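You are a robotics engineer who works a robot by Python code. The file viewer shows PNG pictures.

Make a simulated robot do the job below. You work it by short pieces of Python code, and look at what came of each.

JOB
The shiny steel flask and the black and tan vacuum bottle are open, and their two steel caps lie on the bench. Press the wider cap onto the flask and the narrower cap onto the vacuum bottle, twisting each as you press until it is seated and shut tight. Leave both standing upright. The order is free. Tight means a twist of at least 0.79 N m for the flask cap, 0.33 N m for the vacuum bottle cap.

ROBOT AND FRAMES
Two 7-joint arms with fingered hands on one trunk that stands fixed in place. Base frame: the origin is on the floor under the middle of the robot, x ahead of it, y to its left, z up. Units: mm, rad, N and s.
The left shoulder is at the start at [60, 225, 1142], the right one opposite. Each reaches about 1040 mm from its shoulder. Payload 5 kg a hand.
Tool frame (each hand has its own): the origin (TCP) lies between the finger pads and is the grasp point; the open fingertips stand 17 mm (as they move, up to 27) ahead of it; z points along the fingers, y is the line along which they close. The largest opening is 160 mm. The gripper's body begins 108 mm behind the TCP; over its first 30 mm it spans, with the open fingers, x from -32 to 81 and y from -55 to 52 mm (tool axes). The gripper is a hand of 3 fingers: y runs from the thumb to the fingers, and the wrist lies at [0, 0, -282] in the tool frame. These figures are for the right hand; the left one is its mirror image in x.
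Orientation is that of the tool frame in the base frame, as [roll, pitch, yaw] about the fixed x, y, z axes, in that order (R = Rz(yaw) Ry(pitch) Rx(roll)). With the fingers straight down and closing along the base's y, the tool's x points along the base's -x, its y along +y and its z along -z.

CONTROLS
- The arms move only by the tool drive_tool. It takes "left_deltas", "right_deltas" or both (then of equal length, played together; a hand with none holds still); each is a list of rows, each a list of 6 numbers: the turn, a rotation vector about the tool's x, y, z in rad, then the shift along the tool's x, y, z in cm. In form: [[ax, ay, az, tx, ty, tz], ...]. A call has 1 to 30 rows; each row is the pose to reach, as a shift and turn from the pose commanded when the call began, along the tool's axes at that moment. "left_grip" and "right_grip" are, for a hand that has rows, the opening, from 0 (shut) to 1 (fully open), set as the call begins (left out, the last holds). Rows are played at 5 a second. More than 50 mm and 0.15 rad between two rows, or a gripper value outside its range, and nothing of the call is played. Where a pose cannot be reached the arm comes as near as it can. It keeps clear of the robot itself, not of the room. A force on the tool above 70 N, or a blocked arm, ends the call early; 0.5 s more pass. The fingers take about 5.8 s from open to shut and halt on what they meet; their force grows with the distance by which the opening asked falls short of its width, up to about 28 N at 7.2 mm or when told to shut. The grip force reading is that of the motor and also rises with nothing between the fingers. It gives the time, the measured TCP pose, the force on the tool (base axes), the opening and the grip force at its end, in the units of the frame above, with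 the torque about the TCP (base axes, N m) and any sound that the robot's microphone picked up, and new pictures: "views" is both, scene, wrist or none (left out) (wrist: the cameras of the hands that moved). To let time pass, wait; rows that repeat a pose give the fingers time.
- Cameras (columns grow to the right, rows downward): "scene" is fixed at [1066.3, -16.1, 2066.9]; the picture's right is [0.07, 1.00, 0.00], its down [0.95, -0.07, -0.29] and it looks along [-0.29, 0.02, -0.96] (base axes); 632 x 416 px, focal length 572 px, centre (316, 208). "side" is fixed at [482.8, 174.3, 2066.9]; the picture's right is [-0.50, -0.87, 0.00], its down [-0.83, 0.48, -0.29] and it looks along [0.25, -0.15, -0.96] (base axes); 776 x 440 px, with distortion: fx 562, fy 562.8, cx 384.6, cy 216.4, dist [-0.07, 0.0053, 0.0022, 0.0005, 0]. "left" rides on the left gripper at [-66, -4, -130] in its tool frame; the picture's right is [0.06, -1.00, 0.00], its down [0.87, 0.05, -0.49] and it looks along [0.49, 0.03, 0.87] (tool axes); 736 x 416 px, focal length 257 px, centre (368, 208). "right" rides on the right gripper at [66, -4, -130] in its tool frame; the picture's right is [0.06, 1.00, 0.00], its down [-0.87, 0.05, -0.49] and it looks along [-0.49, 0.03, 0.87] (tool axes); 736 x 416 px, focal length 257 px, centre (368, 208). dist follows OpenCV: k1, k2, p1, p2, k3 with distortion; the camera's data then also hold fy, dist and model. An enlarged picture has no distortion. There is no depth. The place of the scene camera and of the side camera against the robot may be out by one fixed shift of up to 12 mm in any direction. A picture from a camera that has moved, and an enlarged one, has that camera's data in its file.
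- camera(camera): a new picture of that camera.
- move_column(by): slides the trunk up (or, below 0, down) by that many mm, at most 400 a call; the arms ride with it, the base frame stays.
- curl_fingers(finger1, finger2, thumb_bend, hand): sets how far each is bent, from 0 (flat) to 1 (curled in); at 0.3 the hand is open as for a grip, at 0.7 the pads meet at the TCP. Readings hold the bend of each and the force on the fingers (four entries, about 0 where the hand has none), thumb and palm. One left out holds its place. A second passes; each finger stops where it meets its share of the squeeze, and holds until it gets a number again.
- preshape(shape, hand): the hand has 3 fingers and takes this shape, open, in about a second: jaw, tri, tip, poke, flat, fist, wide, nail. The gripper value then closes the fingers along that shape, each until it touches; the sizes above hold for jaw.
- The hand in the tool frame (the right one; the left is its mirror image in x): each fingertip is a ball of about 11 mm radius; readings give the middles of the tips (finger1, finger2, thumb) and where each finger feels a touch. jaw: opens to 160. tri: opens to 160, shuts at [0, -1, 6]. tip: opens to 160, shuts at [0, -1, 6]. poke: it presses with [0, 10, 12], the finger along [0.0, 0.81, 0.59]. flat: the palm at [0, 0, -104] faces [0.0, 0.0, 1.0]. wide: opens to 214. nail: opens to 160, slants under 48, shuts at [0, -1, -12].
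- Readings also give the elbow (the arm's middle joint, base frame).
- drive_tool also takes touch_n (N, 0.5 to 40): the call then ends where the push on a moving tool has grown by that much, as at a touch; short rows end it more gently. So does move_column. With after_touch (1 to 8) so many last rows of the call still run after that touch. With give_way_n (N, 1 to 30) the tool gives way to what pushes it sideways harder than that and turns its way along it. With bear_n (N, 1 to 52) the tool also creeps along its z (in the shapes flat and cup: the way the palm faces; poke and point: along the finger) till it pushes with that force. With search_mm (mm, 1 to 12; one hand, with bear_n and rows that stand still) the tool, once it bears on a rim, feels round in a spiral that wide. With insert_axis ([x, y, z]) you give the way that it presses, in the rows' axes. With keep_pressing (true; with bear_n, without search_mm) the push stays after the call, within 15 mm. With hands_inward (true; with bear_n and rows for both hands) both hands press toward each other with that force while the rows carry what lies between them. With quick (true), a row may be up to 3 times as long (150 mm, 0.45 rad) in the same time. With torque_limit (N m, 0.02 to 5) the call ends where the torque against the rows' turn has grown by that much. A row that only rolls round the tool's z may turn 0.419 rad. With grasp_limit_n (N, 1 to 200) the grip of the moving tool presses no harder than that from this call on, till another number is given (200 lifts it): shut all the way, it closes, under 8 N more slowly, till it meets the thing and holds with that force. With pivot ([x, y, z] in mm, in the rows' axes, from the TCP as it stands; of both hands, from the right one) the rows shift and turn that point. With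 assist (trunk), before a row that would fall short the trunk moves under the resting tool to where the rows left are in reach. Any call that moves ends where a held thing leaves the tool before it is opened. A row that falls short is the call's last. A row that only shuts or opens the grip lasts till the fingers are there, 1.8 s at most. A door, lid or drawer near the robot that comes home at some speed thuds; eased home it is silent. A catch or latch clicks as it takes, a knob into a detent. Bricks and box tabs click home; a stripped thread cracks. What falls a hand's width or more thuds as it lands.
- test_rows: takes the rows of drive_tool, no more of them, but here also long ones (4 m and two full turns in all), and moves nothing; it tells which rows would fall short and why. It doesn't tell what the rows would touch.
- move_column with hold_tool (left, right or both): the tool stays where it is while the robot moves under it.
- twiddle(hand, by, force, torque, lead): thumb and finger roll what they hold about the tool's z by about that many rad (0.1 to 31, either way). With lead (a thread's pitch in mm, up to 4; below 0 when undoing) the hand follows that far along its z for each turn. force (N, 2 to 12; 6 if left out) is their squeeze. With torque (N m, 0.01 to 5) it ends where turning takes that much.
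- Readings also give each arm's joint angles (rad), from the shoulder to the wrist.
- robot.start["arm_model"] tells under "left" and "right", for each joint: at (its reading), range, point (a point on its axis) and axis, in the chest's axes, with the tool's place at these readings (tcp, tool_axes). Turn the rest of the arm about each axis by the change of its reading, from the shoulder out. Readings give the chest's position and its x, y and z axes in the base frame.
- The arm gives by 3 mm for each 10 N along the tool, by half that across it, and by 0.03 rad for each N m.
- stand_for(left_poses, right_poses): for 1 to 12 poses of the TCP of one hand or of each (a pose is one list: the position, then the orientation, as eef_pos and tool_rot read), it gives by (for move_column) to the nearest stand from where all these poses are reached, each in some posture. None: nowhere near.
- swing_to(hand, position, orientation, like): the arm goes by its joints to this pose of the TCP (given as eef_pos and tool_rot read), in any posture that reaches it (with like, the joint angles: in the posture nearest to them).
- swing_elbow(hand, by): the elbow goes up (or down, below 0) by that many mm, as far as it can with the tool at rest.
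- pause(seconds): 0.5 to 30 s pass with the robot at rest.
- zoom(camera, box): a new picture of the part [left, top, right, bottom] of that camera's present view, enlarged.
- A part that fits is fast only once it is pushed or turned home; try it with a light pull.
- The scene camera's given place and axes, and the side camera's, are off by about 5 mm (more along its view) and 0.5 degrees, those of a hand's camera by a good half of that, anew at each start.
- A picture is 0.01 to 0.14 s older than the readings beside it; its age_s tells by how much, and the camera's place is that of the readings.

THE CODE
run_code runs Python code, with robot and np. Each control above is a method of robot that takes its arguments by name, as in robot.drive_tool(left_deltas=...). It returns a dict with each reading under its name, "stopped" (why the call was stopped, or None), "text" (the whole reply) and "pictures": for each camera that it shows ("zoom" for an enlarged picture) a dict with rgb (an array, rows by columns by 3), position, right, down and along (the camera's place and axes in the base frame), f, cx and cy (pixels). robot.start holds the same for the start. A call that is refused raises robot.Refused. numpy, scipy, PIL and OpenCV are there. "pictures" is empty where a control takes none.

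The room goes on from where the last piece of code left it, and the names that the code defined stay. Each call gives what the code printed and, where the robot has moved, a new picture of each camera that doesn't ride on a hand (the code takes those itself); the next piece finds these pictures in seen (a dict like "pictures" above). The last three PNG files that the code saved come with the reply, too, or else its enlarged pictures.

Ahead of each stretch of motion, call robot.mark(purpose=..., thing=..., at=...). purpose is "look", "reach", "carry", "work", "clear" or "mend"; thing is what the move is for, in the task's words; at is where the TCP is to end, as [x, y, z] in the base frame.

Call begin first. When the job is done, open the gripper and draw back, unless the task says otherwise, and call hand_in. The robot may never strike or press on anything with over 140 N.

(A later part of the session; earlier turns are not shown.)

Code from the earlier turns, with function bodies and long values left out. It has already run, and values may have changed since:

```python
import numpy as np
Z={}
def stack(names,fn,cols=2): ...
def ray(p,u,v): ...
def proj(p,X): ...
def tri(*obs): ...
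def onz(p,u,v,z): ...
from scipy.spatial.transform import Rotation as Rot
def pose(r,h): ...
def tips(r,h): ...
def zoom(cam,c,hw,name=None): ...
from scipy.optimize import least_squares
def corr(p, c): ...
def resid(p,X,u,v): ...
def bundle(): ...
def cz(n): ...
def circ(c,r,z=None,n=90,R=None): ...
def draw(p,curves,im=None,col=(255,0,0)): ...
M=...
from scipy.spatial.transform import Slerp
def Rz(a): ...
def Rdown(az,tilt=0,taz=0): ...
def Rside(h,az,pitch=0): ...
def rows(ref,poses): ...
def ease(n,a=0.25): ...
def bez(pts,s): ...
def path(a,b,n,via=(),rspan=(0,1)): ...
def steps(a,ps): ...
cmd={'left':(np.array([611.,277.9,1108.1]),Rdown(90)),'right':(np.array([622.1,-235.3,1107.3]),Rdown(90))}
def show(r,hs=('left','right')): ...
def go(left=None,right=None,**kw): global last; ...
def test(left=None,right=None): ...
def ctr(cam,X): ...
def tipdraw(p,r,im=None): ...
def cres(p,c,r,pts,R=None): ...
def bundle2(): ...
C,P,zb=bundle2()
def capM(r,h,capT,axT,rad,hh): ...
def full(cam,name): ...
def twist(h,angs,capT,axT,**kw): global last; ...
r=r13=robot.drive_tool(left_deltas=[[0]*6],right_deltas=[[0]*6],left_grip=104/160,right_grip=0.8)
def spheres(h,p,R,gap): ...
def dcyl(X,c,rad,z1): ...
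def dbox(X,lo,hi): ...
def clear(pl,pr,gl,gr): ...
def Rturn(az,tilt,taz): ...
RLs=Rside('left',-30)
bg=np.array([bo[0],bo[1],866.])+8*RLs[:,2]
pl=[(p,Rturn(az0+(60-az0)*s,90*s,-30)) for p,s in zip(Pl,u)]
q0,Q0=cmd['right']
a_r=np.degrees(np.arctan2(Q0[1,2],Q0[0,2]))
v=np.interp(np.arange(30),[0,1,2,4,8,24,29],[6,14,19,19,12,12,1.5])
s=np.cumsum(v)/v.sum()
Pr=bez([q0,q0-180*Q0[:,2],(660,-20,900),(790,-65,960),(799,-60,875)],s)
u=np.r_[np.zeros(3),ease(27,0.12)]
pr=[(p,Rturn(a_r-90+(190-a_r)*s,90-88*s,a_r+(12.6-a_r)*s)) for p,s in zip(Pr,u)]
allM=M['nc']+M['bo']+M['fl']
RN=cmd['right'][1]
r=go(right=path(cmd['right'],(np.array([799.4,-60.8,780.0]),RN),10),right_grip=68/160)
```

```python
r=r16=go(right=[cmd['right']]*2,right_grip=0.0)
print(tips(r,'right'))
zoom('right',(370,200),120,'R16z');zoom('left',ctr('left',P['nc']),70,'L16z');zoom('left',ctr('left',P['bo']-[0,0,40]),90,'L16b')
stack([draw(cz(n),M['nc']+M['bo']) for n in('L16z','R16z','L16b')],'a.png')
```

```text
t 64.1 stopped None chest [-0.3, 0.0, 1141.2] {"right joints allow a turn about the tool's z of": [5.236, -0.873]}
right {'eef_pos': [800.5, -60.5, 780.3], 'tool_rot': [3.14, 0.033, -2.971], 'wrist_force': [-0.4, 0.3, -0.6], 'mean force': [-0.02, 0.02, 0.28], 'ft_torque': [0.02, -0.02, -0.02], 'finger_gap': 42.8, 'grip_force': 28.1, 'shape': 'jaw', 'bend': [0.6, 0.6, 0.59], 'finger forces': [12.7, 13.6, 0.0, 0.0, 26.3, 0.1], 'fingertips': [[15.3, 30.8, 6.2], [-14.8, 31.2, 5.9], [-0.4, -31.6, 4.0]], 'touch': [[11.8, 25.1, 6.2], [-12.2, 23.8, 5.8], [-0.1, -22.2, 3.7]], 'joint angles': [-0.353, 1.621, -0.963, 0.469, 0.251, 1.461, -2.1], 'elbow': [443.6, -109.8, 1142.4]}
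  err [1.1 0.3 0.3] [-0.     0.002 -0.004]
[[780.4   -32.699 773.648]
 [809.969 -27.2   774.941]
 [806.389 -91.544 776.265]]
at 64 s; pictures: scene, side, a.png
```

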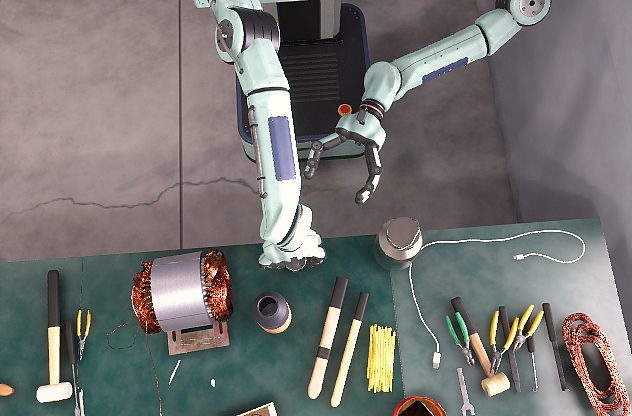

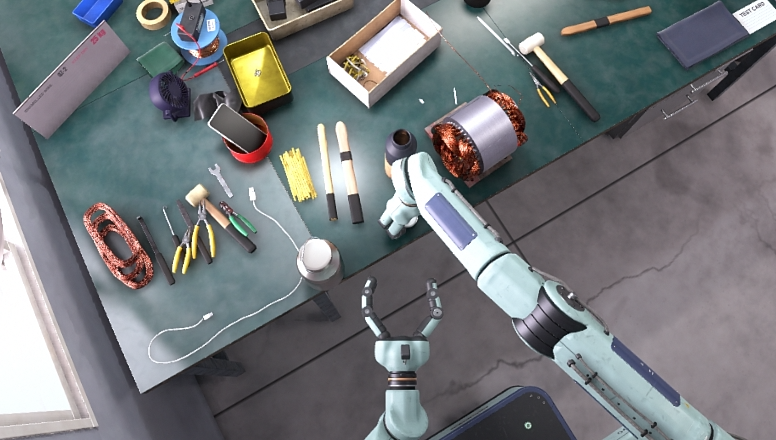

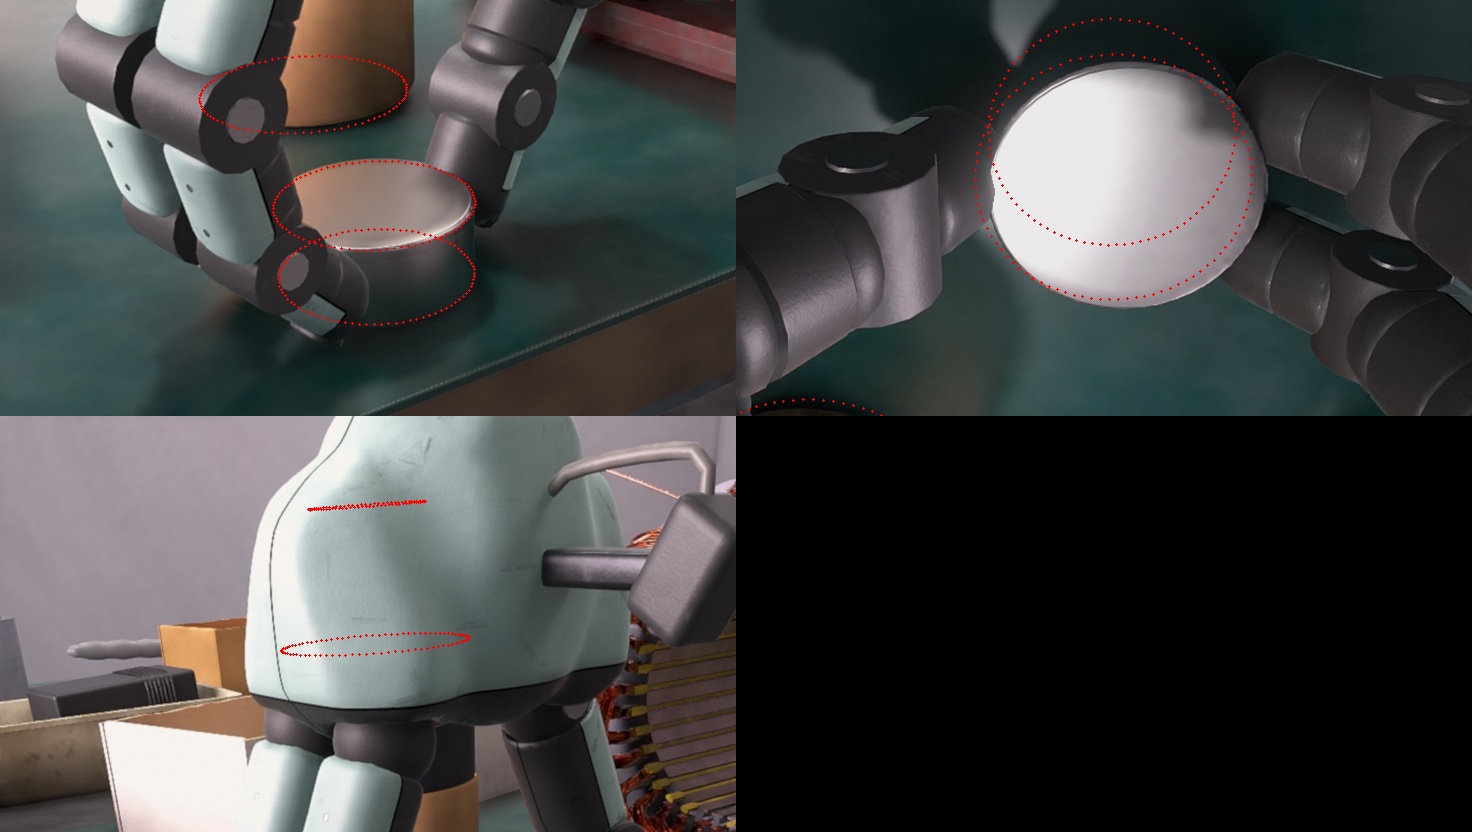

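```python
def fitcirc(obs,c0,rad,free=(0,1,2)):
    def f(x):
        c=np.array(c0,float);c[list(free)]=x
        return np.concatenate([cres(cz(n),c,rad,pts) for n,pts in obs])
    s=least_squares(f,np.array(c0,float)[list(free)]);c=np.array(c0,float);c[list(free)]=s.x
    print('fit',c,np.abs(s.fun).max());return c
c=fitcirc([('R16z',[(393,61),(393,307),(532,180),(257,215),(270,120)]),('L16z',[(375,158),(473,205),(375,249)])],[800,-59,782],25.5)
pG,RG=pose(r16,'right');capT=RG.T@(c-pG);axT=RG.T@np.array([0,0,1.]);print(capT,axT)
n=24
R2=Rz(40)@RG
Pr=bez([cmd['right'][0],(799,-61,880),(790,-80,985),(785,-112,985)],ease(14,0.3))
u=np.r_[np.zeros(4),ease(10,0.3)]
pr=[(p,Rz(40*s)@cmd['right'][1]) for p,s in zip(Pr,u)];pr+=[pr[-1]]*(n-len(pr))
pl=[cmd['left']]*5+path(cmd['left'],(bg+[0,0,-0.5],RLs),n-5)
test(pl,pr);clear(pl,pr,lambda i:96,lambda i:45)
```

```text
fit [798.704 -57.81  783.907] 1.2330187028566053
[ 1.194  2.962 -3.643] [-0.033  0.002 -0.999]
left (np.float64(22.456167763141323), 1.6752094486530502e-16)
right (np.float64(22.527000518834086), 0.09973310011396173)
every row is in reach
left fingertips at the last pose, as now bent (base frame): [[966.0, -64.0, 881.0], [966.0, -64.0, 851.0], [902.0, -172.0, 866.0]]
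right fingertips at the last pose, as now bent (base frame): [[752.0, -103.0, 979.0], [772.0, -80.0, 980.0], [810.0, -133.0, 982.0]]
1 [653.  45. 866.] [799. -61. 783.] hands 98 [[70, 263, 224, 95], [109, 54, 52, 2]]
2 [653.  45. 866.] [799. -61. 791.] hands 101 [[70, 263, 224, 95], [109, 56, 52, 10]]
3 [653.  45. 866.] [799. -61. 804.] hands 101 [[70, 263, 224, 95], [109, 60, 52, 23]]
4 [653.  45. 866.] [799. -62. 823.] hands 101 [[70, 263, 224, 95], [110, 64, 51, 42]]
5 [653.  45. 866.] [798. -64. 845.] hands 103 [[70, 263, 224, 95], [113, 64, 50, 64]]
6 [655.  44. 866.] [797. -66. 868.] hands 106 [[68, 261, 221, 94], [121, 63, 48, 87]]
7 [661.  40. 866.] [796. -69. 890.] hands 108 [[65, 254, 215, 90], [126, 61, 46, 109]]
8 [671.  34. 866.] [794. -73. 912.] hands 103 [[59, 242, 204, 86], [135, 62, 45, 131]]
9 [685.  26. 866.] [793. -78. 934.] hands 98 [[52, 226, 188, 80], [147, 66, 49, 153]]
10 [704.  16. 866.] [791. -85. 955.] hands 94 [[47, 205, 169, 77], [160, 69, 49, 174]]
11 [723.   4. 866.] [789. -93. 972.] hands 93 [[46, 184, 149, 75], [176, 76, 50, 191]]
12 [743.  -7. 866.] [ 787. -102.  982.] hands 93 [[43, 162, 130, 74], [190, 80, 51, 201]]
13 [762. -18. 866.] [ 785. -109.  985.] hands 92 [[44, 141, 113, 73], [200, 82, 49, 204]]
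14 [782. -29. 866.] [ 785. -112.  985.] hands 90 [[50, 119, 96, 73], [203, 83, 47, 204]]
15 [801. -41. 866.] [ 785. -112.  985.] hands 87 [[59, 99, 83, 72], [203, 83, 47, 204]]
16 [820. -52. 866.] [ 785. -112.  985.] hands 82 [[72, 78, 72, 72], [203, 83, 47, 204]]
17 [840. -63. 866.] [ 785. -112.  985.] hands 68 [[74, 59, 60, 68], [203, 83, 47, 204]]
18 [859. -74. 866.] [ 785. -112.  985.] hands 53 [[79, 41, 49, 67], [203, 83, 47, 204]]
19 [879. -86. 866.] [ 785. -112.  985.] hands 41 [[86, 26, 37, 63], [203, 83, 47, 204]]
20 [897. -96. 866.] [ 785. -112.  985.] hands 34 [[83, 15, 27, 59], [203, 83, 47, 204]]
21 [ 911. -104.  866.] [ 785. -112.  985.] hands 34 [[82, 11, 19, 58], [203, 83, 47, 204]]
22 [ 922. -110.  866.] [ 785. -112.  985.] hands 36 [[79, 11, 13, 58], [203, 83, 47, 204]]
23 [ 928. -114.  866.] [ 785. -112.  985.] hands 38 [[79, 12, 9, 57], [203, 83, 47, 204]]
24 [ 930. -115.  866.] [ 785. -112.  985.] hands 39 [[78, 12, 8, 56], [203, 83, 47, 204]]
at 64 s; pictures: scene, side
```

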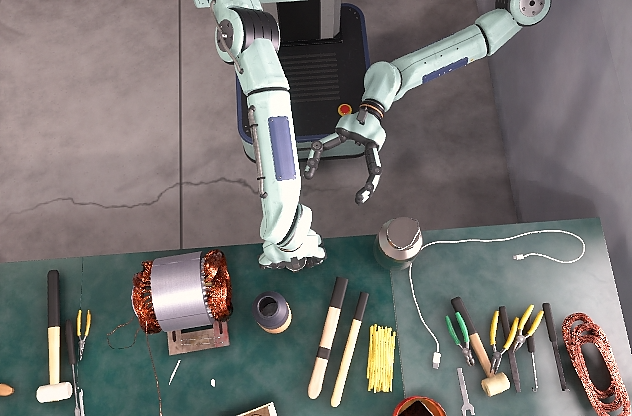

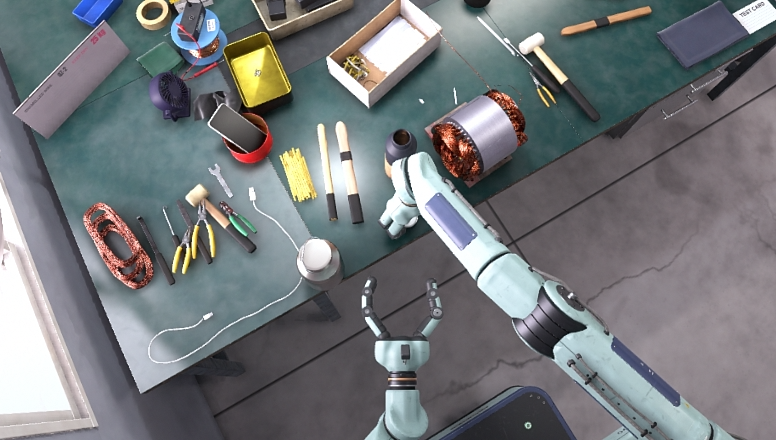

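```python
capT=RG.T@(np.array([800.2,-58.1,782.3])-pG);print(capT)
robot.mark(purpose='reach',thing='vacuum bottle',at=[930,-115,866])
r=r17=go(pl,pr,left_grip=96/160,views='wrist')
Z['L17']=dict(r['pictures']['left'],cam='left');Z['R17']=dict(r['pictures']['right'],cam='right')
cm=capM(r,'right',capT,axT,25.5,20.8)
zoom('left',(355,60),130,'L17z');zoom('scene',(268,305),60,'S17')
stack([draw(cz(n),cm,draw(cz(n),M['bo']),(0,255,0)) for n in('L17','R17','L17z','S17')],'a.png')
```

```text
[-0.178  2.419 -1.991]
t 69.2 stopped None chest [-0.3, -0.1, 1141.7] {"left joints allow a turn about the tool's z of": [5.76, -2.443], "right joints allow a turn about the tool's z of": [6.283, -0.175]}
left {'eef_pos': [928.7, -113.2, 864.6], 'tool_rot': [2.868, 1.567, 2.345], 'wrist_force': [-0.2, 0.3, -0.1], 'ft_torque': [0.02, -0.01, -0.01], 'finger_gap': 94.2, 'grip_force': 0.1, 'shape': 'jaw', 'bend': [0.46, 0.46, 0.47], 'finger forces': [0.1, 0.0, 0.0, 0.0, 0.1, 0.0], 'fingertips': [[-14.5, 58.0, 6.2], [15.3, 58.7, 5.4], [0.4, -59.4, 4.9]], 'joint angles': [0.291, 1.887, 1.105, 0.923, -0.92, -0.494, 0.951], 'elbow': [430.2, 246.2, 983.7]}
  err [-1.043  1.745 -0.9  ] [0.003 0.003 0.001]
right {'eef_pos': [785.8, -112.1, 984.0], 'tool_rot': [-3.14, 0.034, -2.27], 'wrist_force': [0.5, -0.7, -0.9], 'ft_torque': [-0.01, 0.01, 0.03], 'finger_gap': 42.8, 'grip_force': 28.2, 'shape': 'jaw', 'bend': [0.6, 0.6, 0.59], 'finger forces': [12.6, 13.7, 0.0, 0.1, 26.3, 0.0], 'fingertips': [[15.3, 30.8, 6.2], [-14.8, 31.2, 5.9], [-0.4, -31.6, 4.0]], 'touch': [[12.0, 24.1, 5.9], [-11.7, 24.2, 5.1], [0.3, -24.1, 4.1]], 'joint angles': [-0.443, 1.25, -0.887, 0.689, 0.007, 1.669, -2.976], 'elbow': [422.6, -126.2, 1285.6]}
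  err [ 0.8 -0.1 -1. ] [-0.003 -0.002 -0.001]
cap top [ 784.017 -110.457  985.992] bottom [ 784.081 -110.483  965.193] axis [-0.003  0.001  1.   ]
at 69 s; pictures: scene, side, a.png
```

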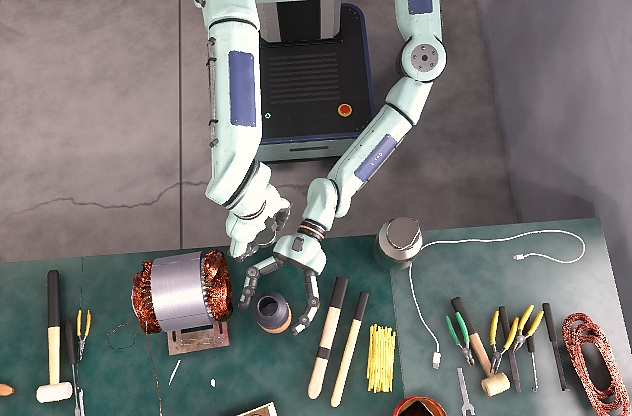

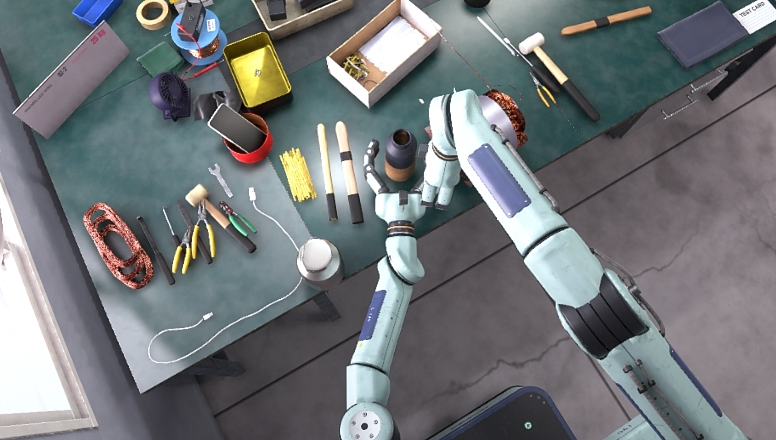

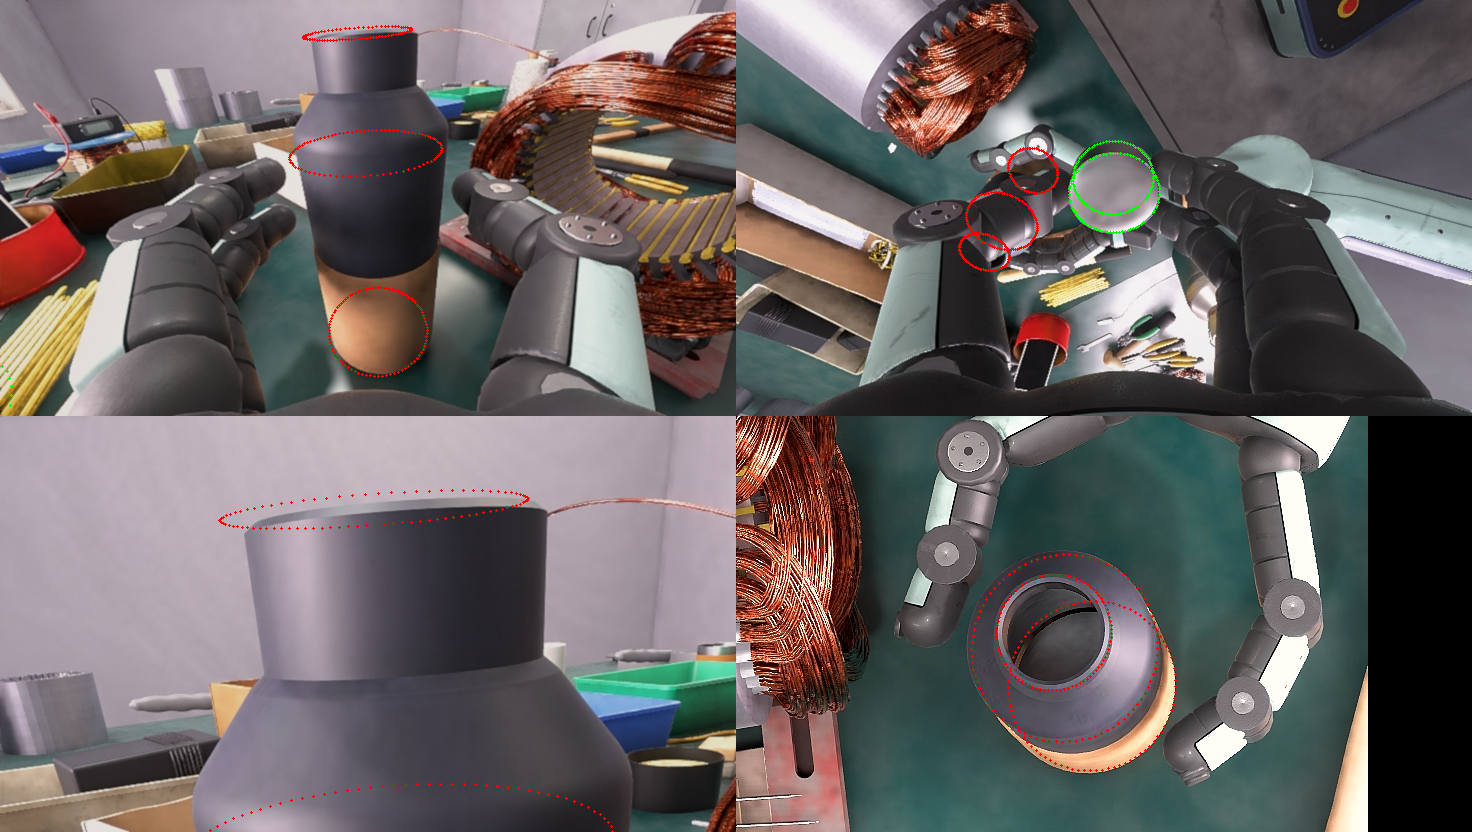

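```python
g=(cmd['left'][0]-2.0*RLs[:,1],RLs)
r=r18=go([g]*7,left_grip=0.0)
zoom('left',(355,60),130,'L18z');zoom('scene',(268,305),60,'S18');full('left','L18');zoom('side',(400,155),62,'D18')
stack([draw(cz(n),M['bo']) for n in('L18','D18','L18z','S18')],'a.png')
```

```text
t 71.1 stopped None chest [-0.4, -0.1, 1141.8] {"left joints allow a turn about the tool's z of": [5.76, -2.443]}
left {'eef_pos': [928.4, -114.9, 865.0], 'tool_rot': [2.545, 1.568, 2.02], 'wrist_force': [0.9, -0.5, 0.9], 'mean force': [0.22, -0.01, -0.03], 'ft_torque': [-0.07, -0.02, 0.02], 'finger_gap': 60.8, 'grip_force': 28.3, 'shape': 'jaw', 'bend': [0.55, 0.55, 0.55], 'finger forces': [11.0, 11.3, 0.1, 0.1, 21.9, 0.0], 'fingertips': [[-15.1, 41.8, 5.9], [14.7, 40.7, 6.4], [0.6, -39.6, 4.2]], 'touch': [[-15.3, 34.6, 3.5], [14.7, 33.9, 3.2], [-0.2, -33.3, -1.3]], 'joint angles': [0.288, 1.887, 1.105, 0.925, -0.911, -0.497, 0.942], 'elbow': [429.3, 246.8, 983.4]}
  err [-0.343  1.777 -0.5  ] [ 0.003  0.001 -0.001]
at 71 s; pictures: scene, side, a.png
```

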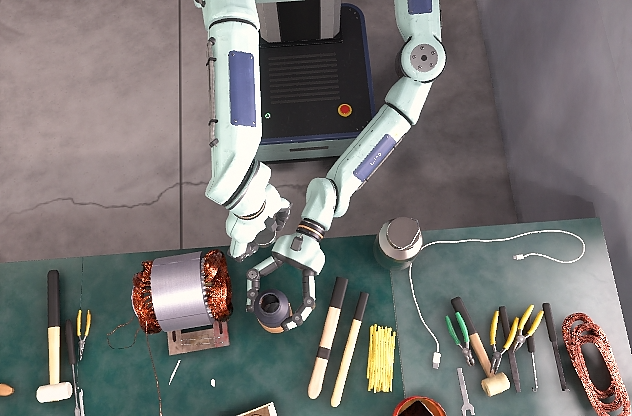

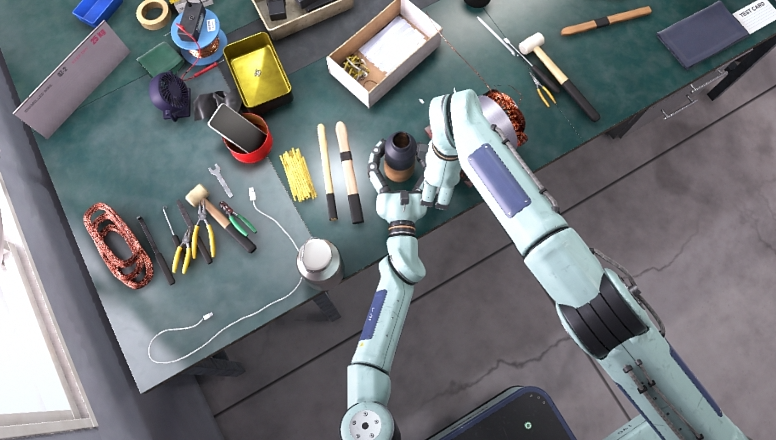

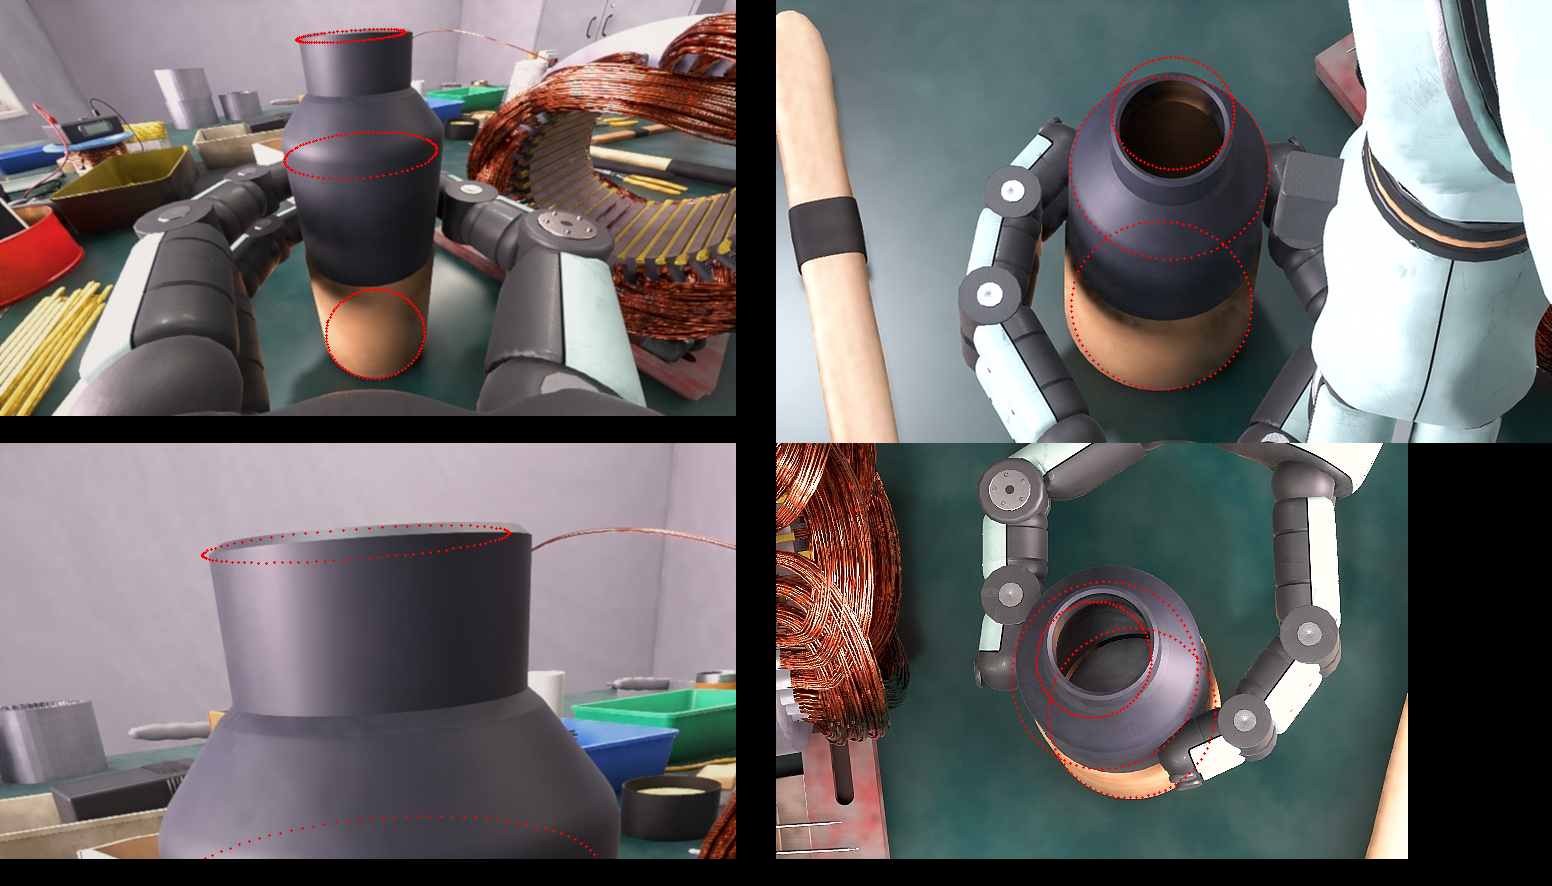

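```python
top,e=tri((cz('S18'),326.5,199),(cz('D18'),395.5,129.5));print(top,e,top-P['bo'])
print(tri((cz('sc_bo'),293,174),(cz('si_bo'),398,113)))
def frame(a):
    u=np.cross(a,[0,1,0.]);u/=np.linalg.norm(u);return np.c_[u,np.cross(a,u),a]
def botM(top,a):
    B=frame(a);return [circ(top,21.2,R=B),circ(top-21*a,21.2,R=B),circ(top-43*a,35.5,R=B),circ(top-103*a,36.8,R=B),circ(top-178*a,36.8,R=B)]
base=np.array([P['bo'][0],P['bo'][1],zb+1]);a=(top-base)/np.linalg.norm(top-base);print(a,np.degrees(np.arccos(a[2])))
zoom('left',(365,300),130,'L18b')
stack([draw(cz(n),botM(top,a)) for n in('L18b','D18','L18z','S18')],'a.png')
stack([draw(cz(n),botM(P['bo'],np.array([0,0,1.]))) for n in('L17','si_bo','L17z','sc_bo')],'b.png')
```

```text
[ 916.972 -107.103  942.295] [0.1, 0.1] [-5.842  3.843  1.309]
(array([ 922.829, -111.166,  940.322]), [0.3, 0.3])
[-0.032  0.021  0.999] 2.2275839545220686
at 71 s; pictures: a.png, b.png
```

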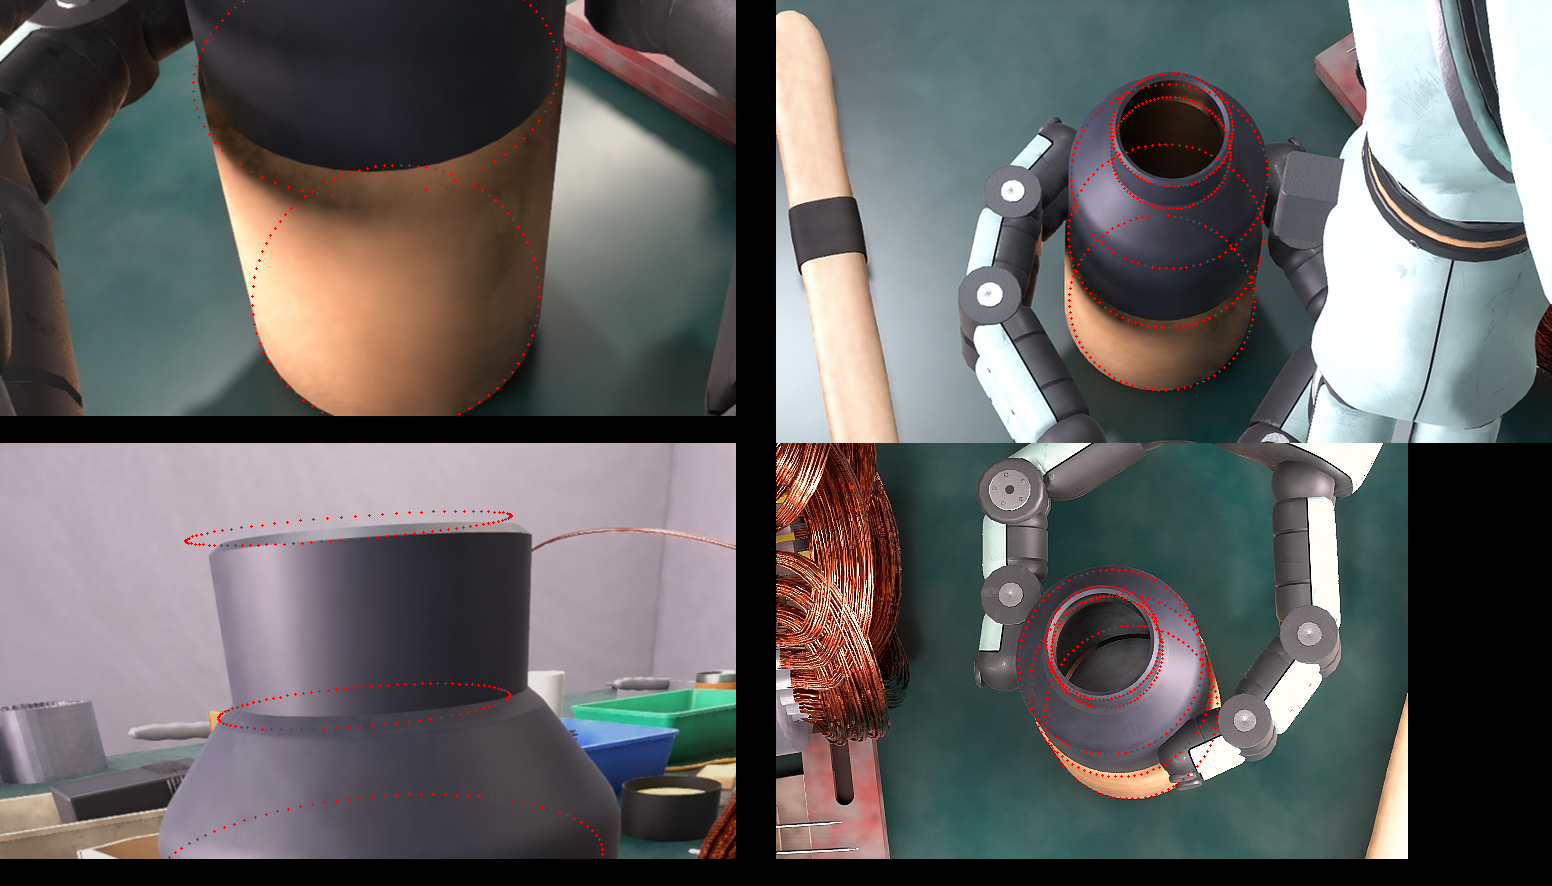

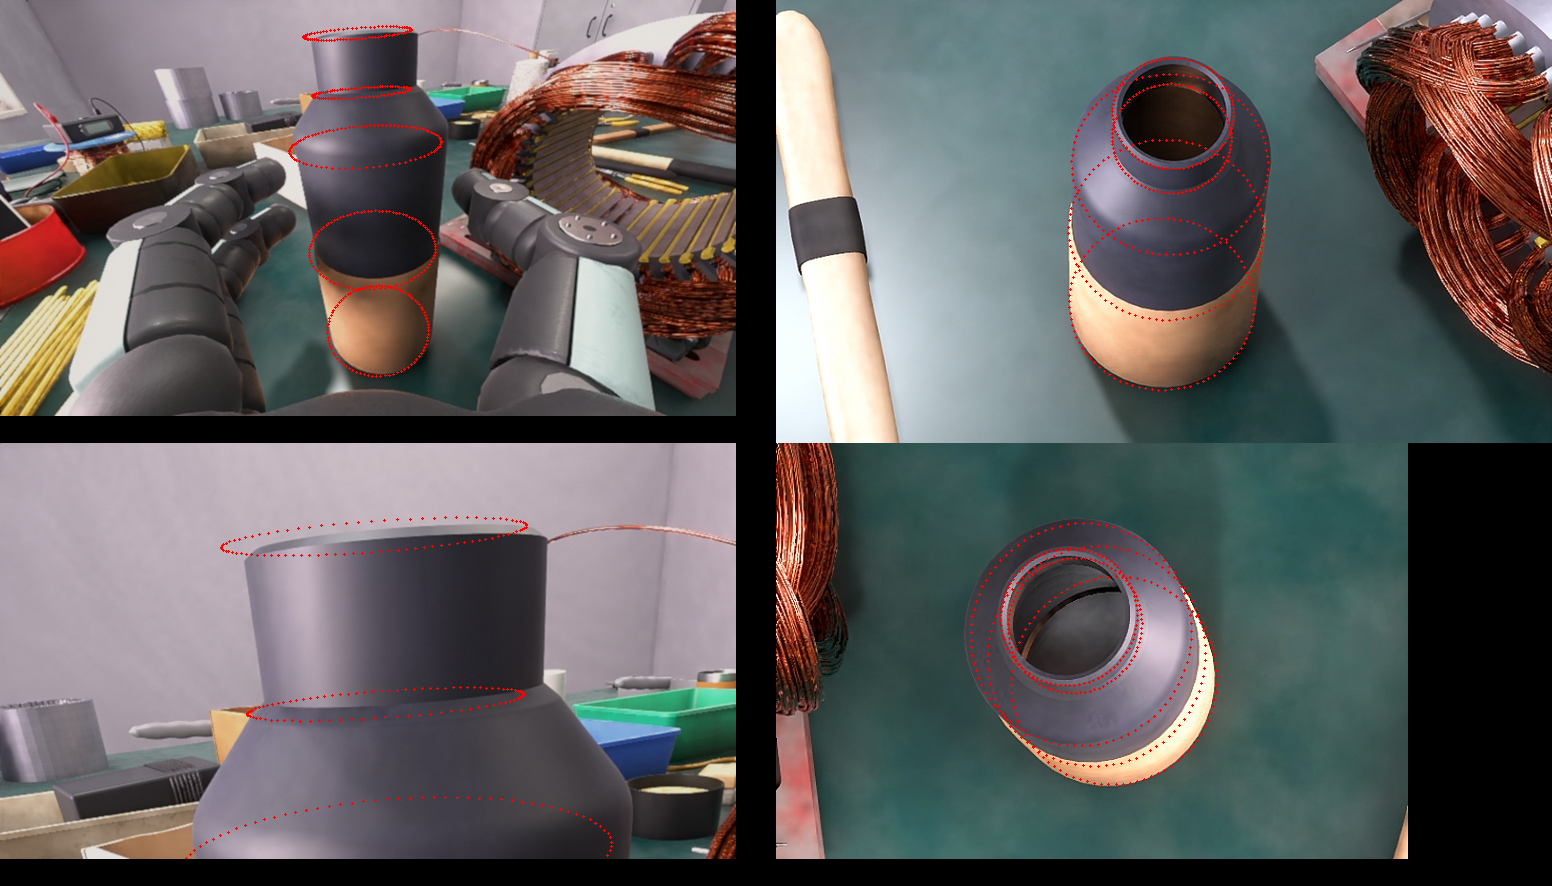

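```python
pB,RB=pose(r18,'left')
a=np.array([-0.0305,0.021,1]);a/=np.linalg.norm(a)
topB=RB.T@(top-pB);axB=RB.T@a;print(topB,axB)
dR=Rot.from_rotvec(np.cross(a,[0,0,1.])).as_matrix()
top2=np.array([788.,-106.,940.5])
p_end=top2-dR@RB@topB;print(p_end)
c0,C0=cmd['left'];home=(c0.copy(),C0.copy())
off=c0-pB
pe=p_end+off*[0.5,0.5,1]
n=14
Ps=bez([c0,c0+[0,0,17],(c0+pe)/2+[0,0,5],pe+[0,0,17],pe],ease(n,0.35))
sl=Slerp([0,1],Rot.from_matrix([C0,dR@C0]))
pl=list(zip(Ps,sl(np.clip(np.arange(1,n+1)/9,0,1)).as_matrix()))
print(Ps);test(pl)
robot.mark(purpose='carry',thing='vacuum bottle',at=[float(v) for v in p_end.round()])
r=r19=go(pl)
p,R=pose(r,'left');tb=p+R@topB;ab=R@axB;print(tb,ab)
cm=capM(r,'right',capT,axT,25.5,20.8)
zoom('left',(355,60),130,'L19z');zoom('scene',(268,245),60,'S19');zoom('left',(365,300),130,'L19b');zoom('right',(370,170),130,'R19z')
stack([draw(cz(n),cm,draw(cz(n),botM(tb,ab)),(0,255,0)) for n in('L19b','R19z','L19z','S19')],'a.png')
```

```text
[-77.261   1.141 -13.976] [-0.999  0.004 -0.039]
[ 797.065 -112.17   862.746]
[[ 928.514 -116.671  867.045]
 [ 925.478 -116.588  870.464]
 [ 918.117 -116.385  872.916]
 [ 907.298 -116.087  874.239]
 [ 893.31  -115.702  874.82 ]
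 [ 878.059 -115.283  874.914]
 [ 862.807 -114.863  874.745]
 [ 847.559 -114.444  874.386]
 [ 832.32  -114.024  873.762]
 [ 818.381 -113.641  872.687]
 [ 807.639 -113.345  870.974]
 [ 800.395 -113.146  868.256]
 [ 797.456 -113.065  864.77 ]
 [ 797.236 -113.059  863.246]]
left (np.float64(15.258128656564672), 0.004111670004509595)
every row is in reach
left fingertips at the last pose, as now bent (base frame): [[823.0, -80.0, 879.0], [823.0, -80.0, 849.0], [781.0, -149.0, 864.0]]
t 74.2 stopped None chest [0.2, 0.6, 1142.5] {"left joints allow a turn about the tool's z of": [5.934, -2.967]}
left {'eef_pos': [802.3, -110.9, 871.1], 'tool_rot': [2.598, 1.541, 2.08], 'wrist_force': [6.2, 0.3, 15.4], 'ft_torque': [0.45, 0.0, -0.17], 'finger_gap': 15.2, 'grip_force': 27.6, 'shape': 'jaw', 'bend': [0.72, 0.72, 0.68], 'finger forces': [18.5, 19.1, 0.0, 0.0, 35.5, 0.2], 'fingertips': [[-15.7, 8.2, 0.6], [14.8, 8.8, 1.1], [0.2, -8.0, -1.2]], 'touch': [[-15.1, 31.7, -80.8], [17.7, 34.3, -35.9], [-1.4, -32.7, -81.4]], 'joint angles': [0.515, 1.808, 0.99, 1.546, -0.408, -0.86, 0.543], 'elbow': [410.3, 337.1, 980.7]}
  err [5.064 2.159 7.854] [ 0.005 -0.016  0.005]
[ 791.847 -105.003  948.701] [-0.017 -0.003  1.   ]
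cap top [ 783.717 -110.257  986.092] bottom [ 783.781 -110.283  965.293] axis [-0.003  0.001  1.   ]
at 74 s; pictures: scene, side, a.png
```

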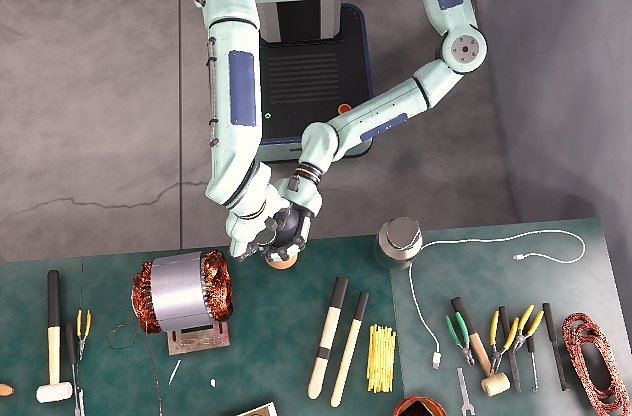

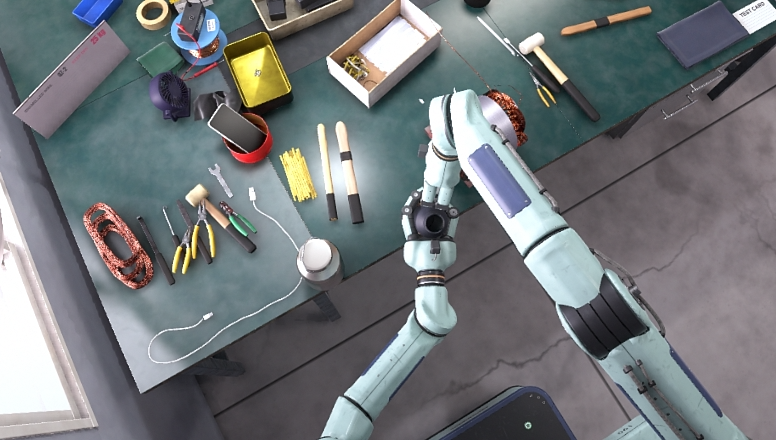

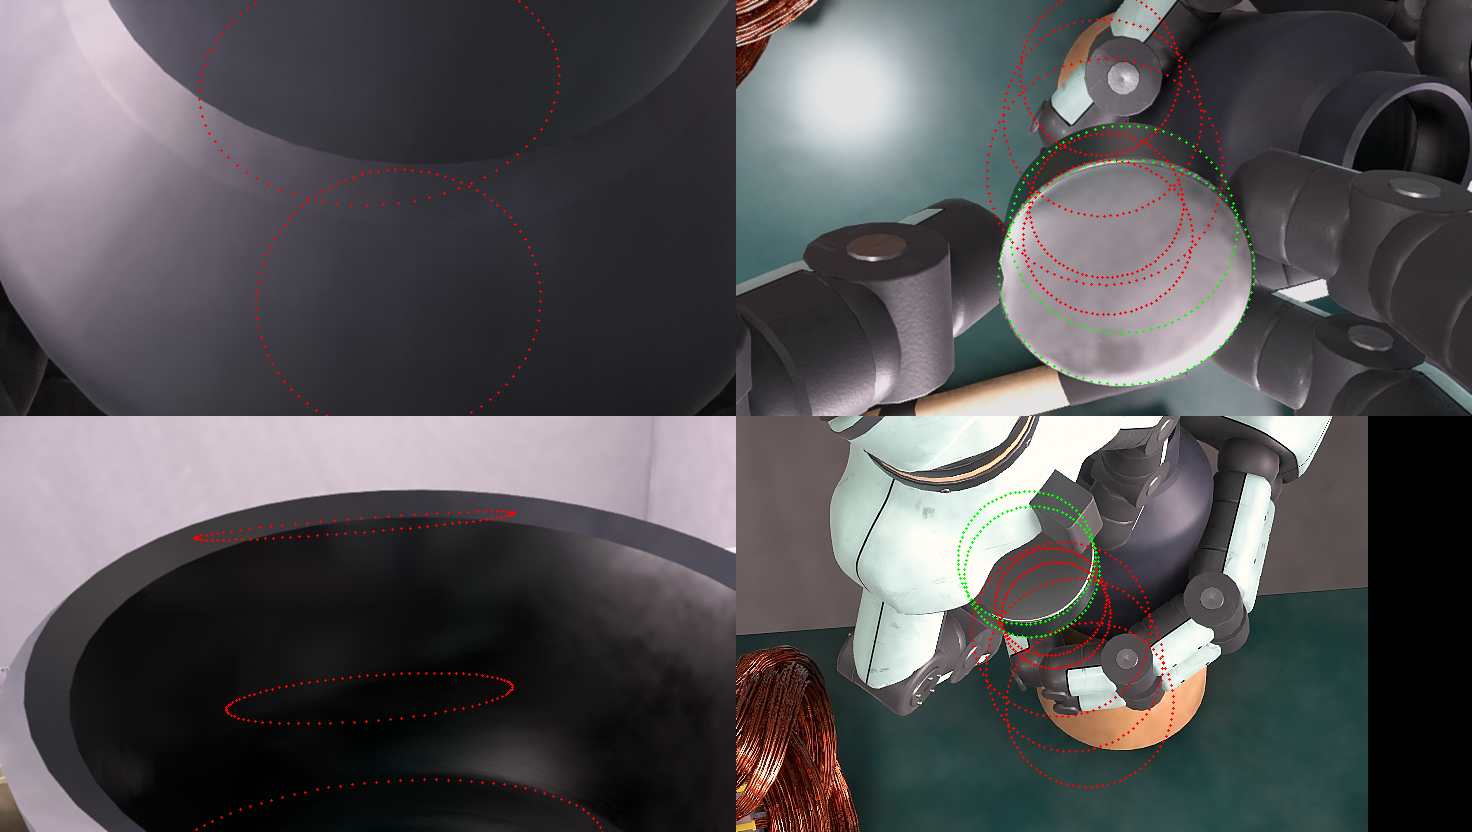

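```python
print([l for l in r19['text'].split('\n') if not l.startswith(('left_','right_'))])
zoom('side',(430,222),62,'D19');zoom('scene',(283,235),55,'S19');full('left','L19');zoom('right',(440,140),130,'R19z');full('right','R19')
stack(['D19','S19','L19','R19z'],'a.png')
```

```text
['time_s: 74.2', "left joints allow a turn about the tool's z of: [5.934, -2.967]", 'trunk travel left (down, up): [-530.0, 60.0]', 'chest position: [0.2, 0.6, 1142.5]', 'chest axes: [[1.0, 0.0001, 0.0003], [-0.0001, 1.0, -0.0001], [-0.0003, 0.0001, 1.0]]']
at 74 s; pictures: a.png
```

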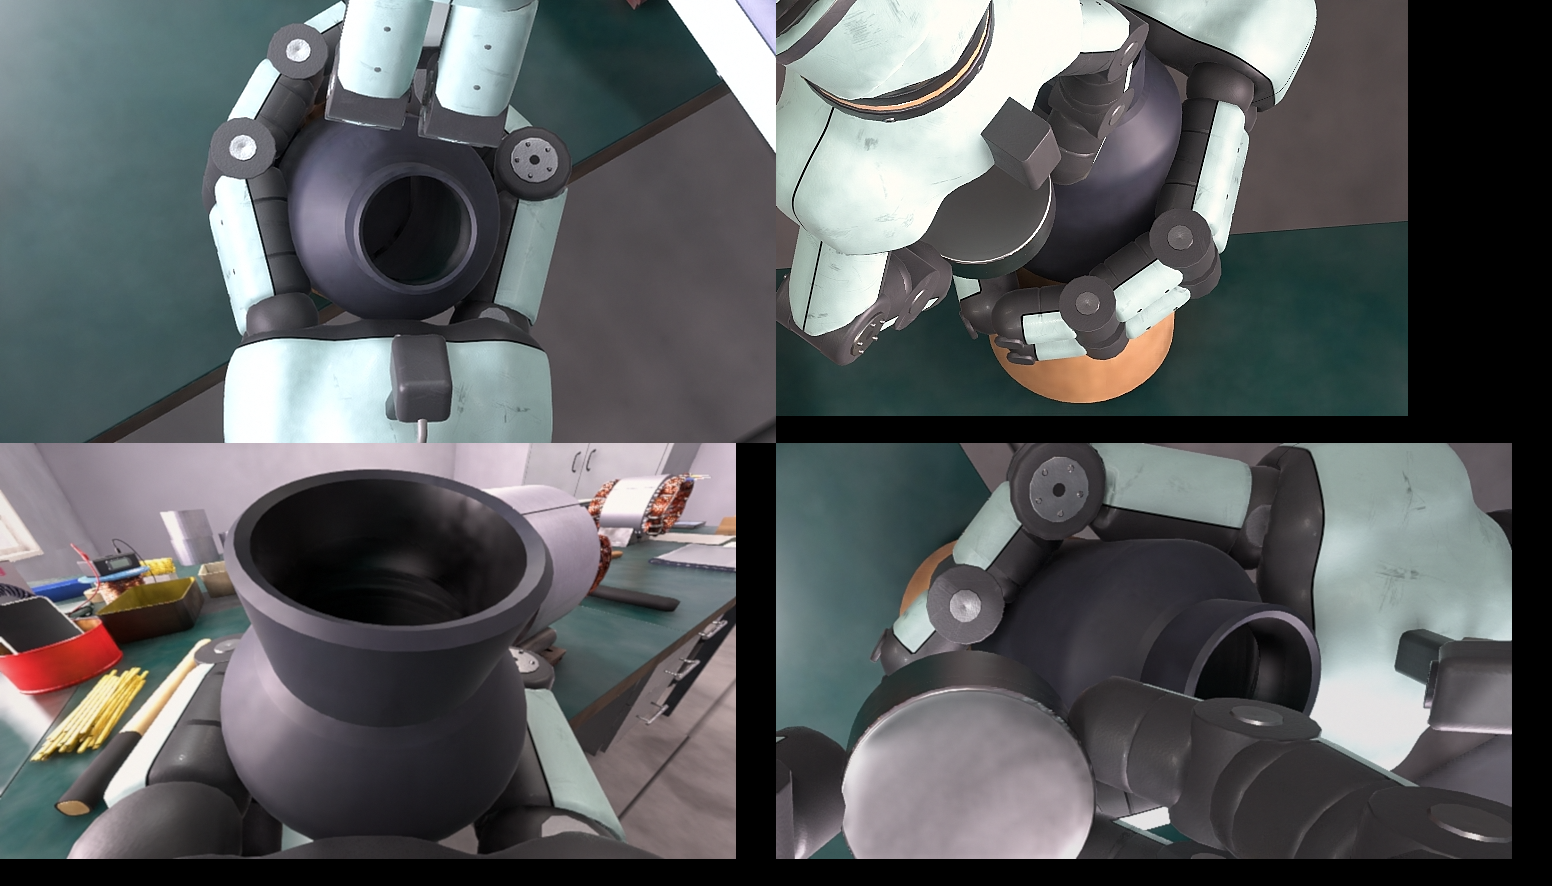

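```python
def fitbot(obs,top0,a0):
    def un(x):
        a=np.array([x[3],x[4],1.]);return x[:3],a/np.linalg.norm(a)
    def f(x):
        t,a=un(x);B=frame(a)
        return np.concatenate([cres(cz(n),t-d*a,rad,pts,B) for n,d,rad,pts in obs])
    s=least_squares(f,np.r_[top0,a0[0]/a0[2],a0[1]/a0[2]],x_scale=[1,1,1,.01,.01]);t,a=un(s.x)
    print('top',t,'axis',a,'tilt',np.degrees(np.arccos(a[2])),'base',t-179*a,'res',s.fun.round(1));return t,a
def botM(top,a):
    B=frame(a);return [circ(top,18.3,R=B),circ(top-1.2*a,21.2,R=B),circ(top-20*a,21.2,R=B),circ(top-43*a,35.8,R=B),circ(top-96*a,36.6,R=B),circ(top-177*a,36.6,R=B)]
tb,ab=fitbot([('L19',0,18.3,[(247,100),(526,122),(385,35),(395,181)]),('L19',1.2,21.2,[(225,105),(553,130),(395,206)]),
('D19',0,18.3,[(360,230),(468,230),(414,175),(414,285)]),('D19',1.2,21.2,[(346,228),(477,228),(412,163),(412,293)]),
('R19z',1.2,21.2,[(545,222),(489,160),(408,247)]),('S19',177,36.6,[(214,345),(305,402),(397,325)]),('R19z',177,36.6,[(124,162),(174,98)])],[730,-75,935],[-.3,.15,1])
p,R=pose(r19,'left');print('in tool',R.T@(tb-p),R.T@ab)
stack([draw(cz(n),botM(tb,ab)) for n in['D19','S19','L19','R19z']],'a.png')
B=circ(tb-179*ab,36.6,R=frame(ab));print('lowest',B[np.argmin(B[:,2])])
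```

```text
top [720.367 -72.643 939.246] axis [-0.371  0.1    0.923] tilt 22.580810117450902 base [786.738 -90.509 773.968] res [-1.5  1.3  0.  -0.3 -1.1  2.2 -1.   1.1 -1.2 -0.1  0.4  2.8 -0.8  1.   0.4  0.4  0.4  0.2  0.3 -0.1  1.   0.7  0. ]
in tool [-65.93   -6.297 -91.837] [-0.915 -0.083 -0.395]
lowest [753.819 -82.854 759.921]
at 74 s; pictures: a.png
```

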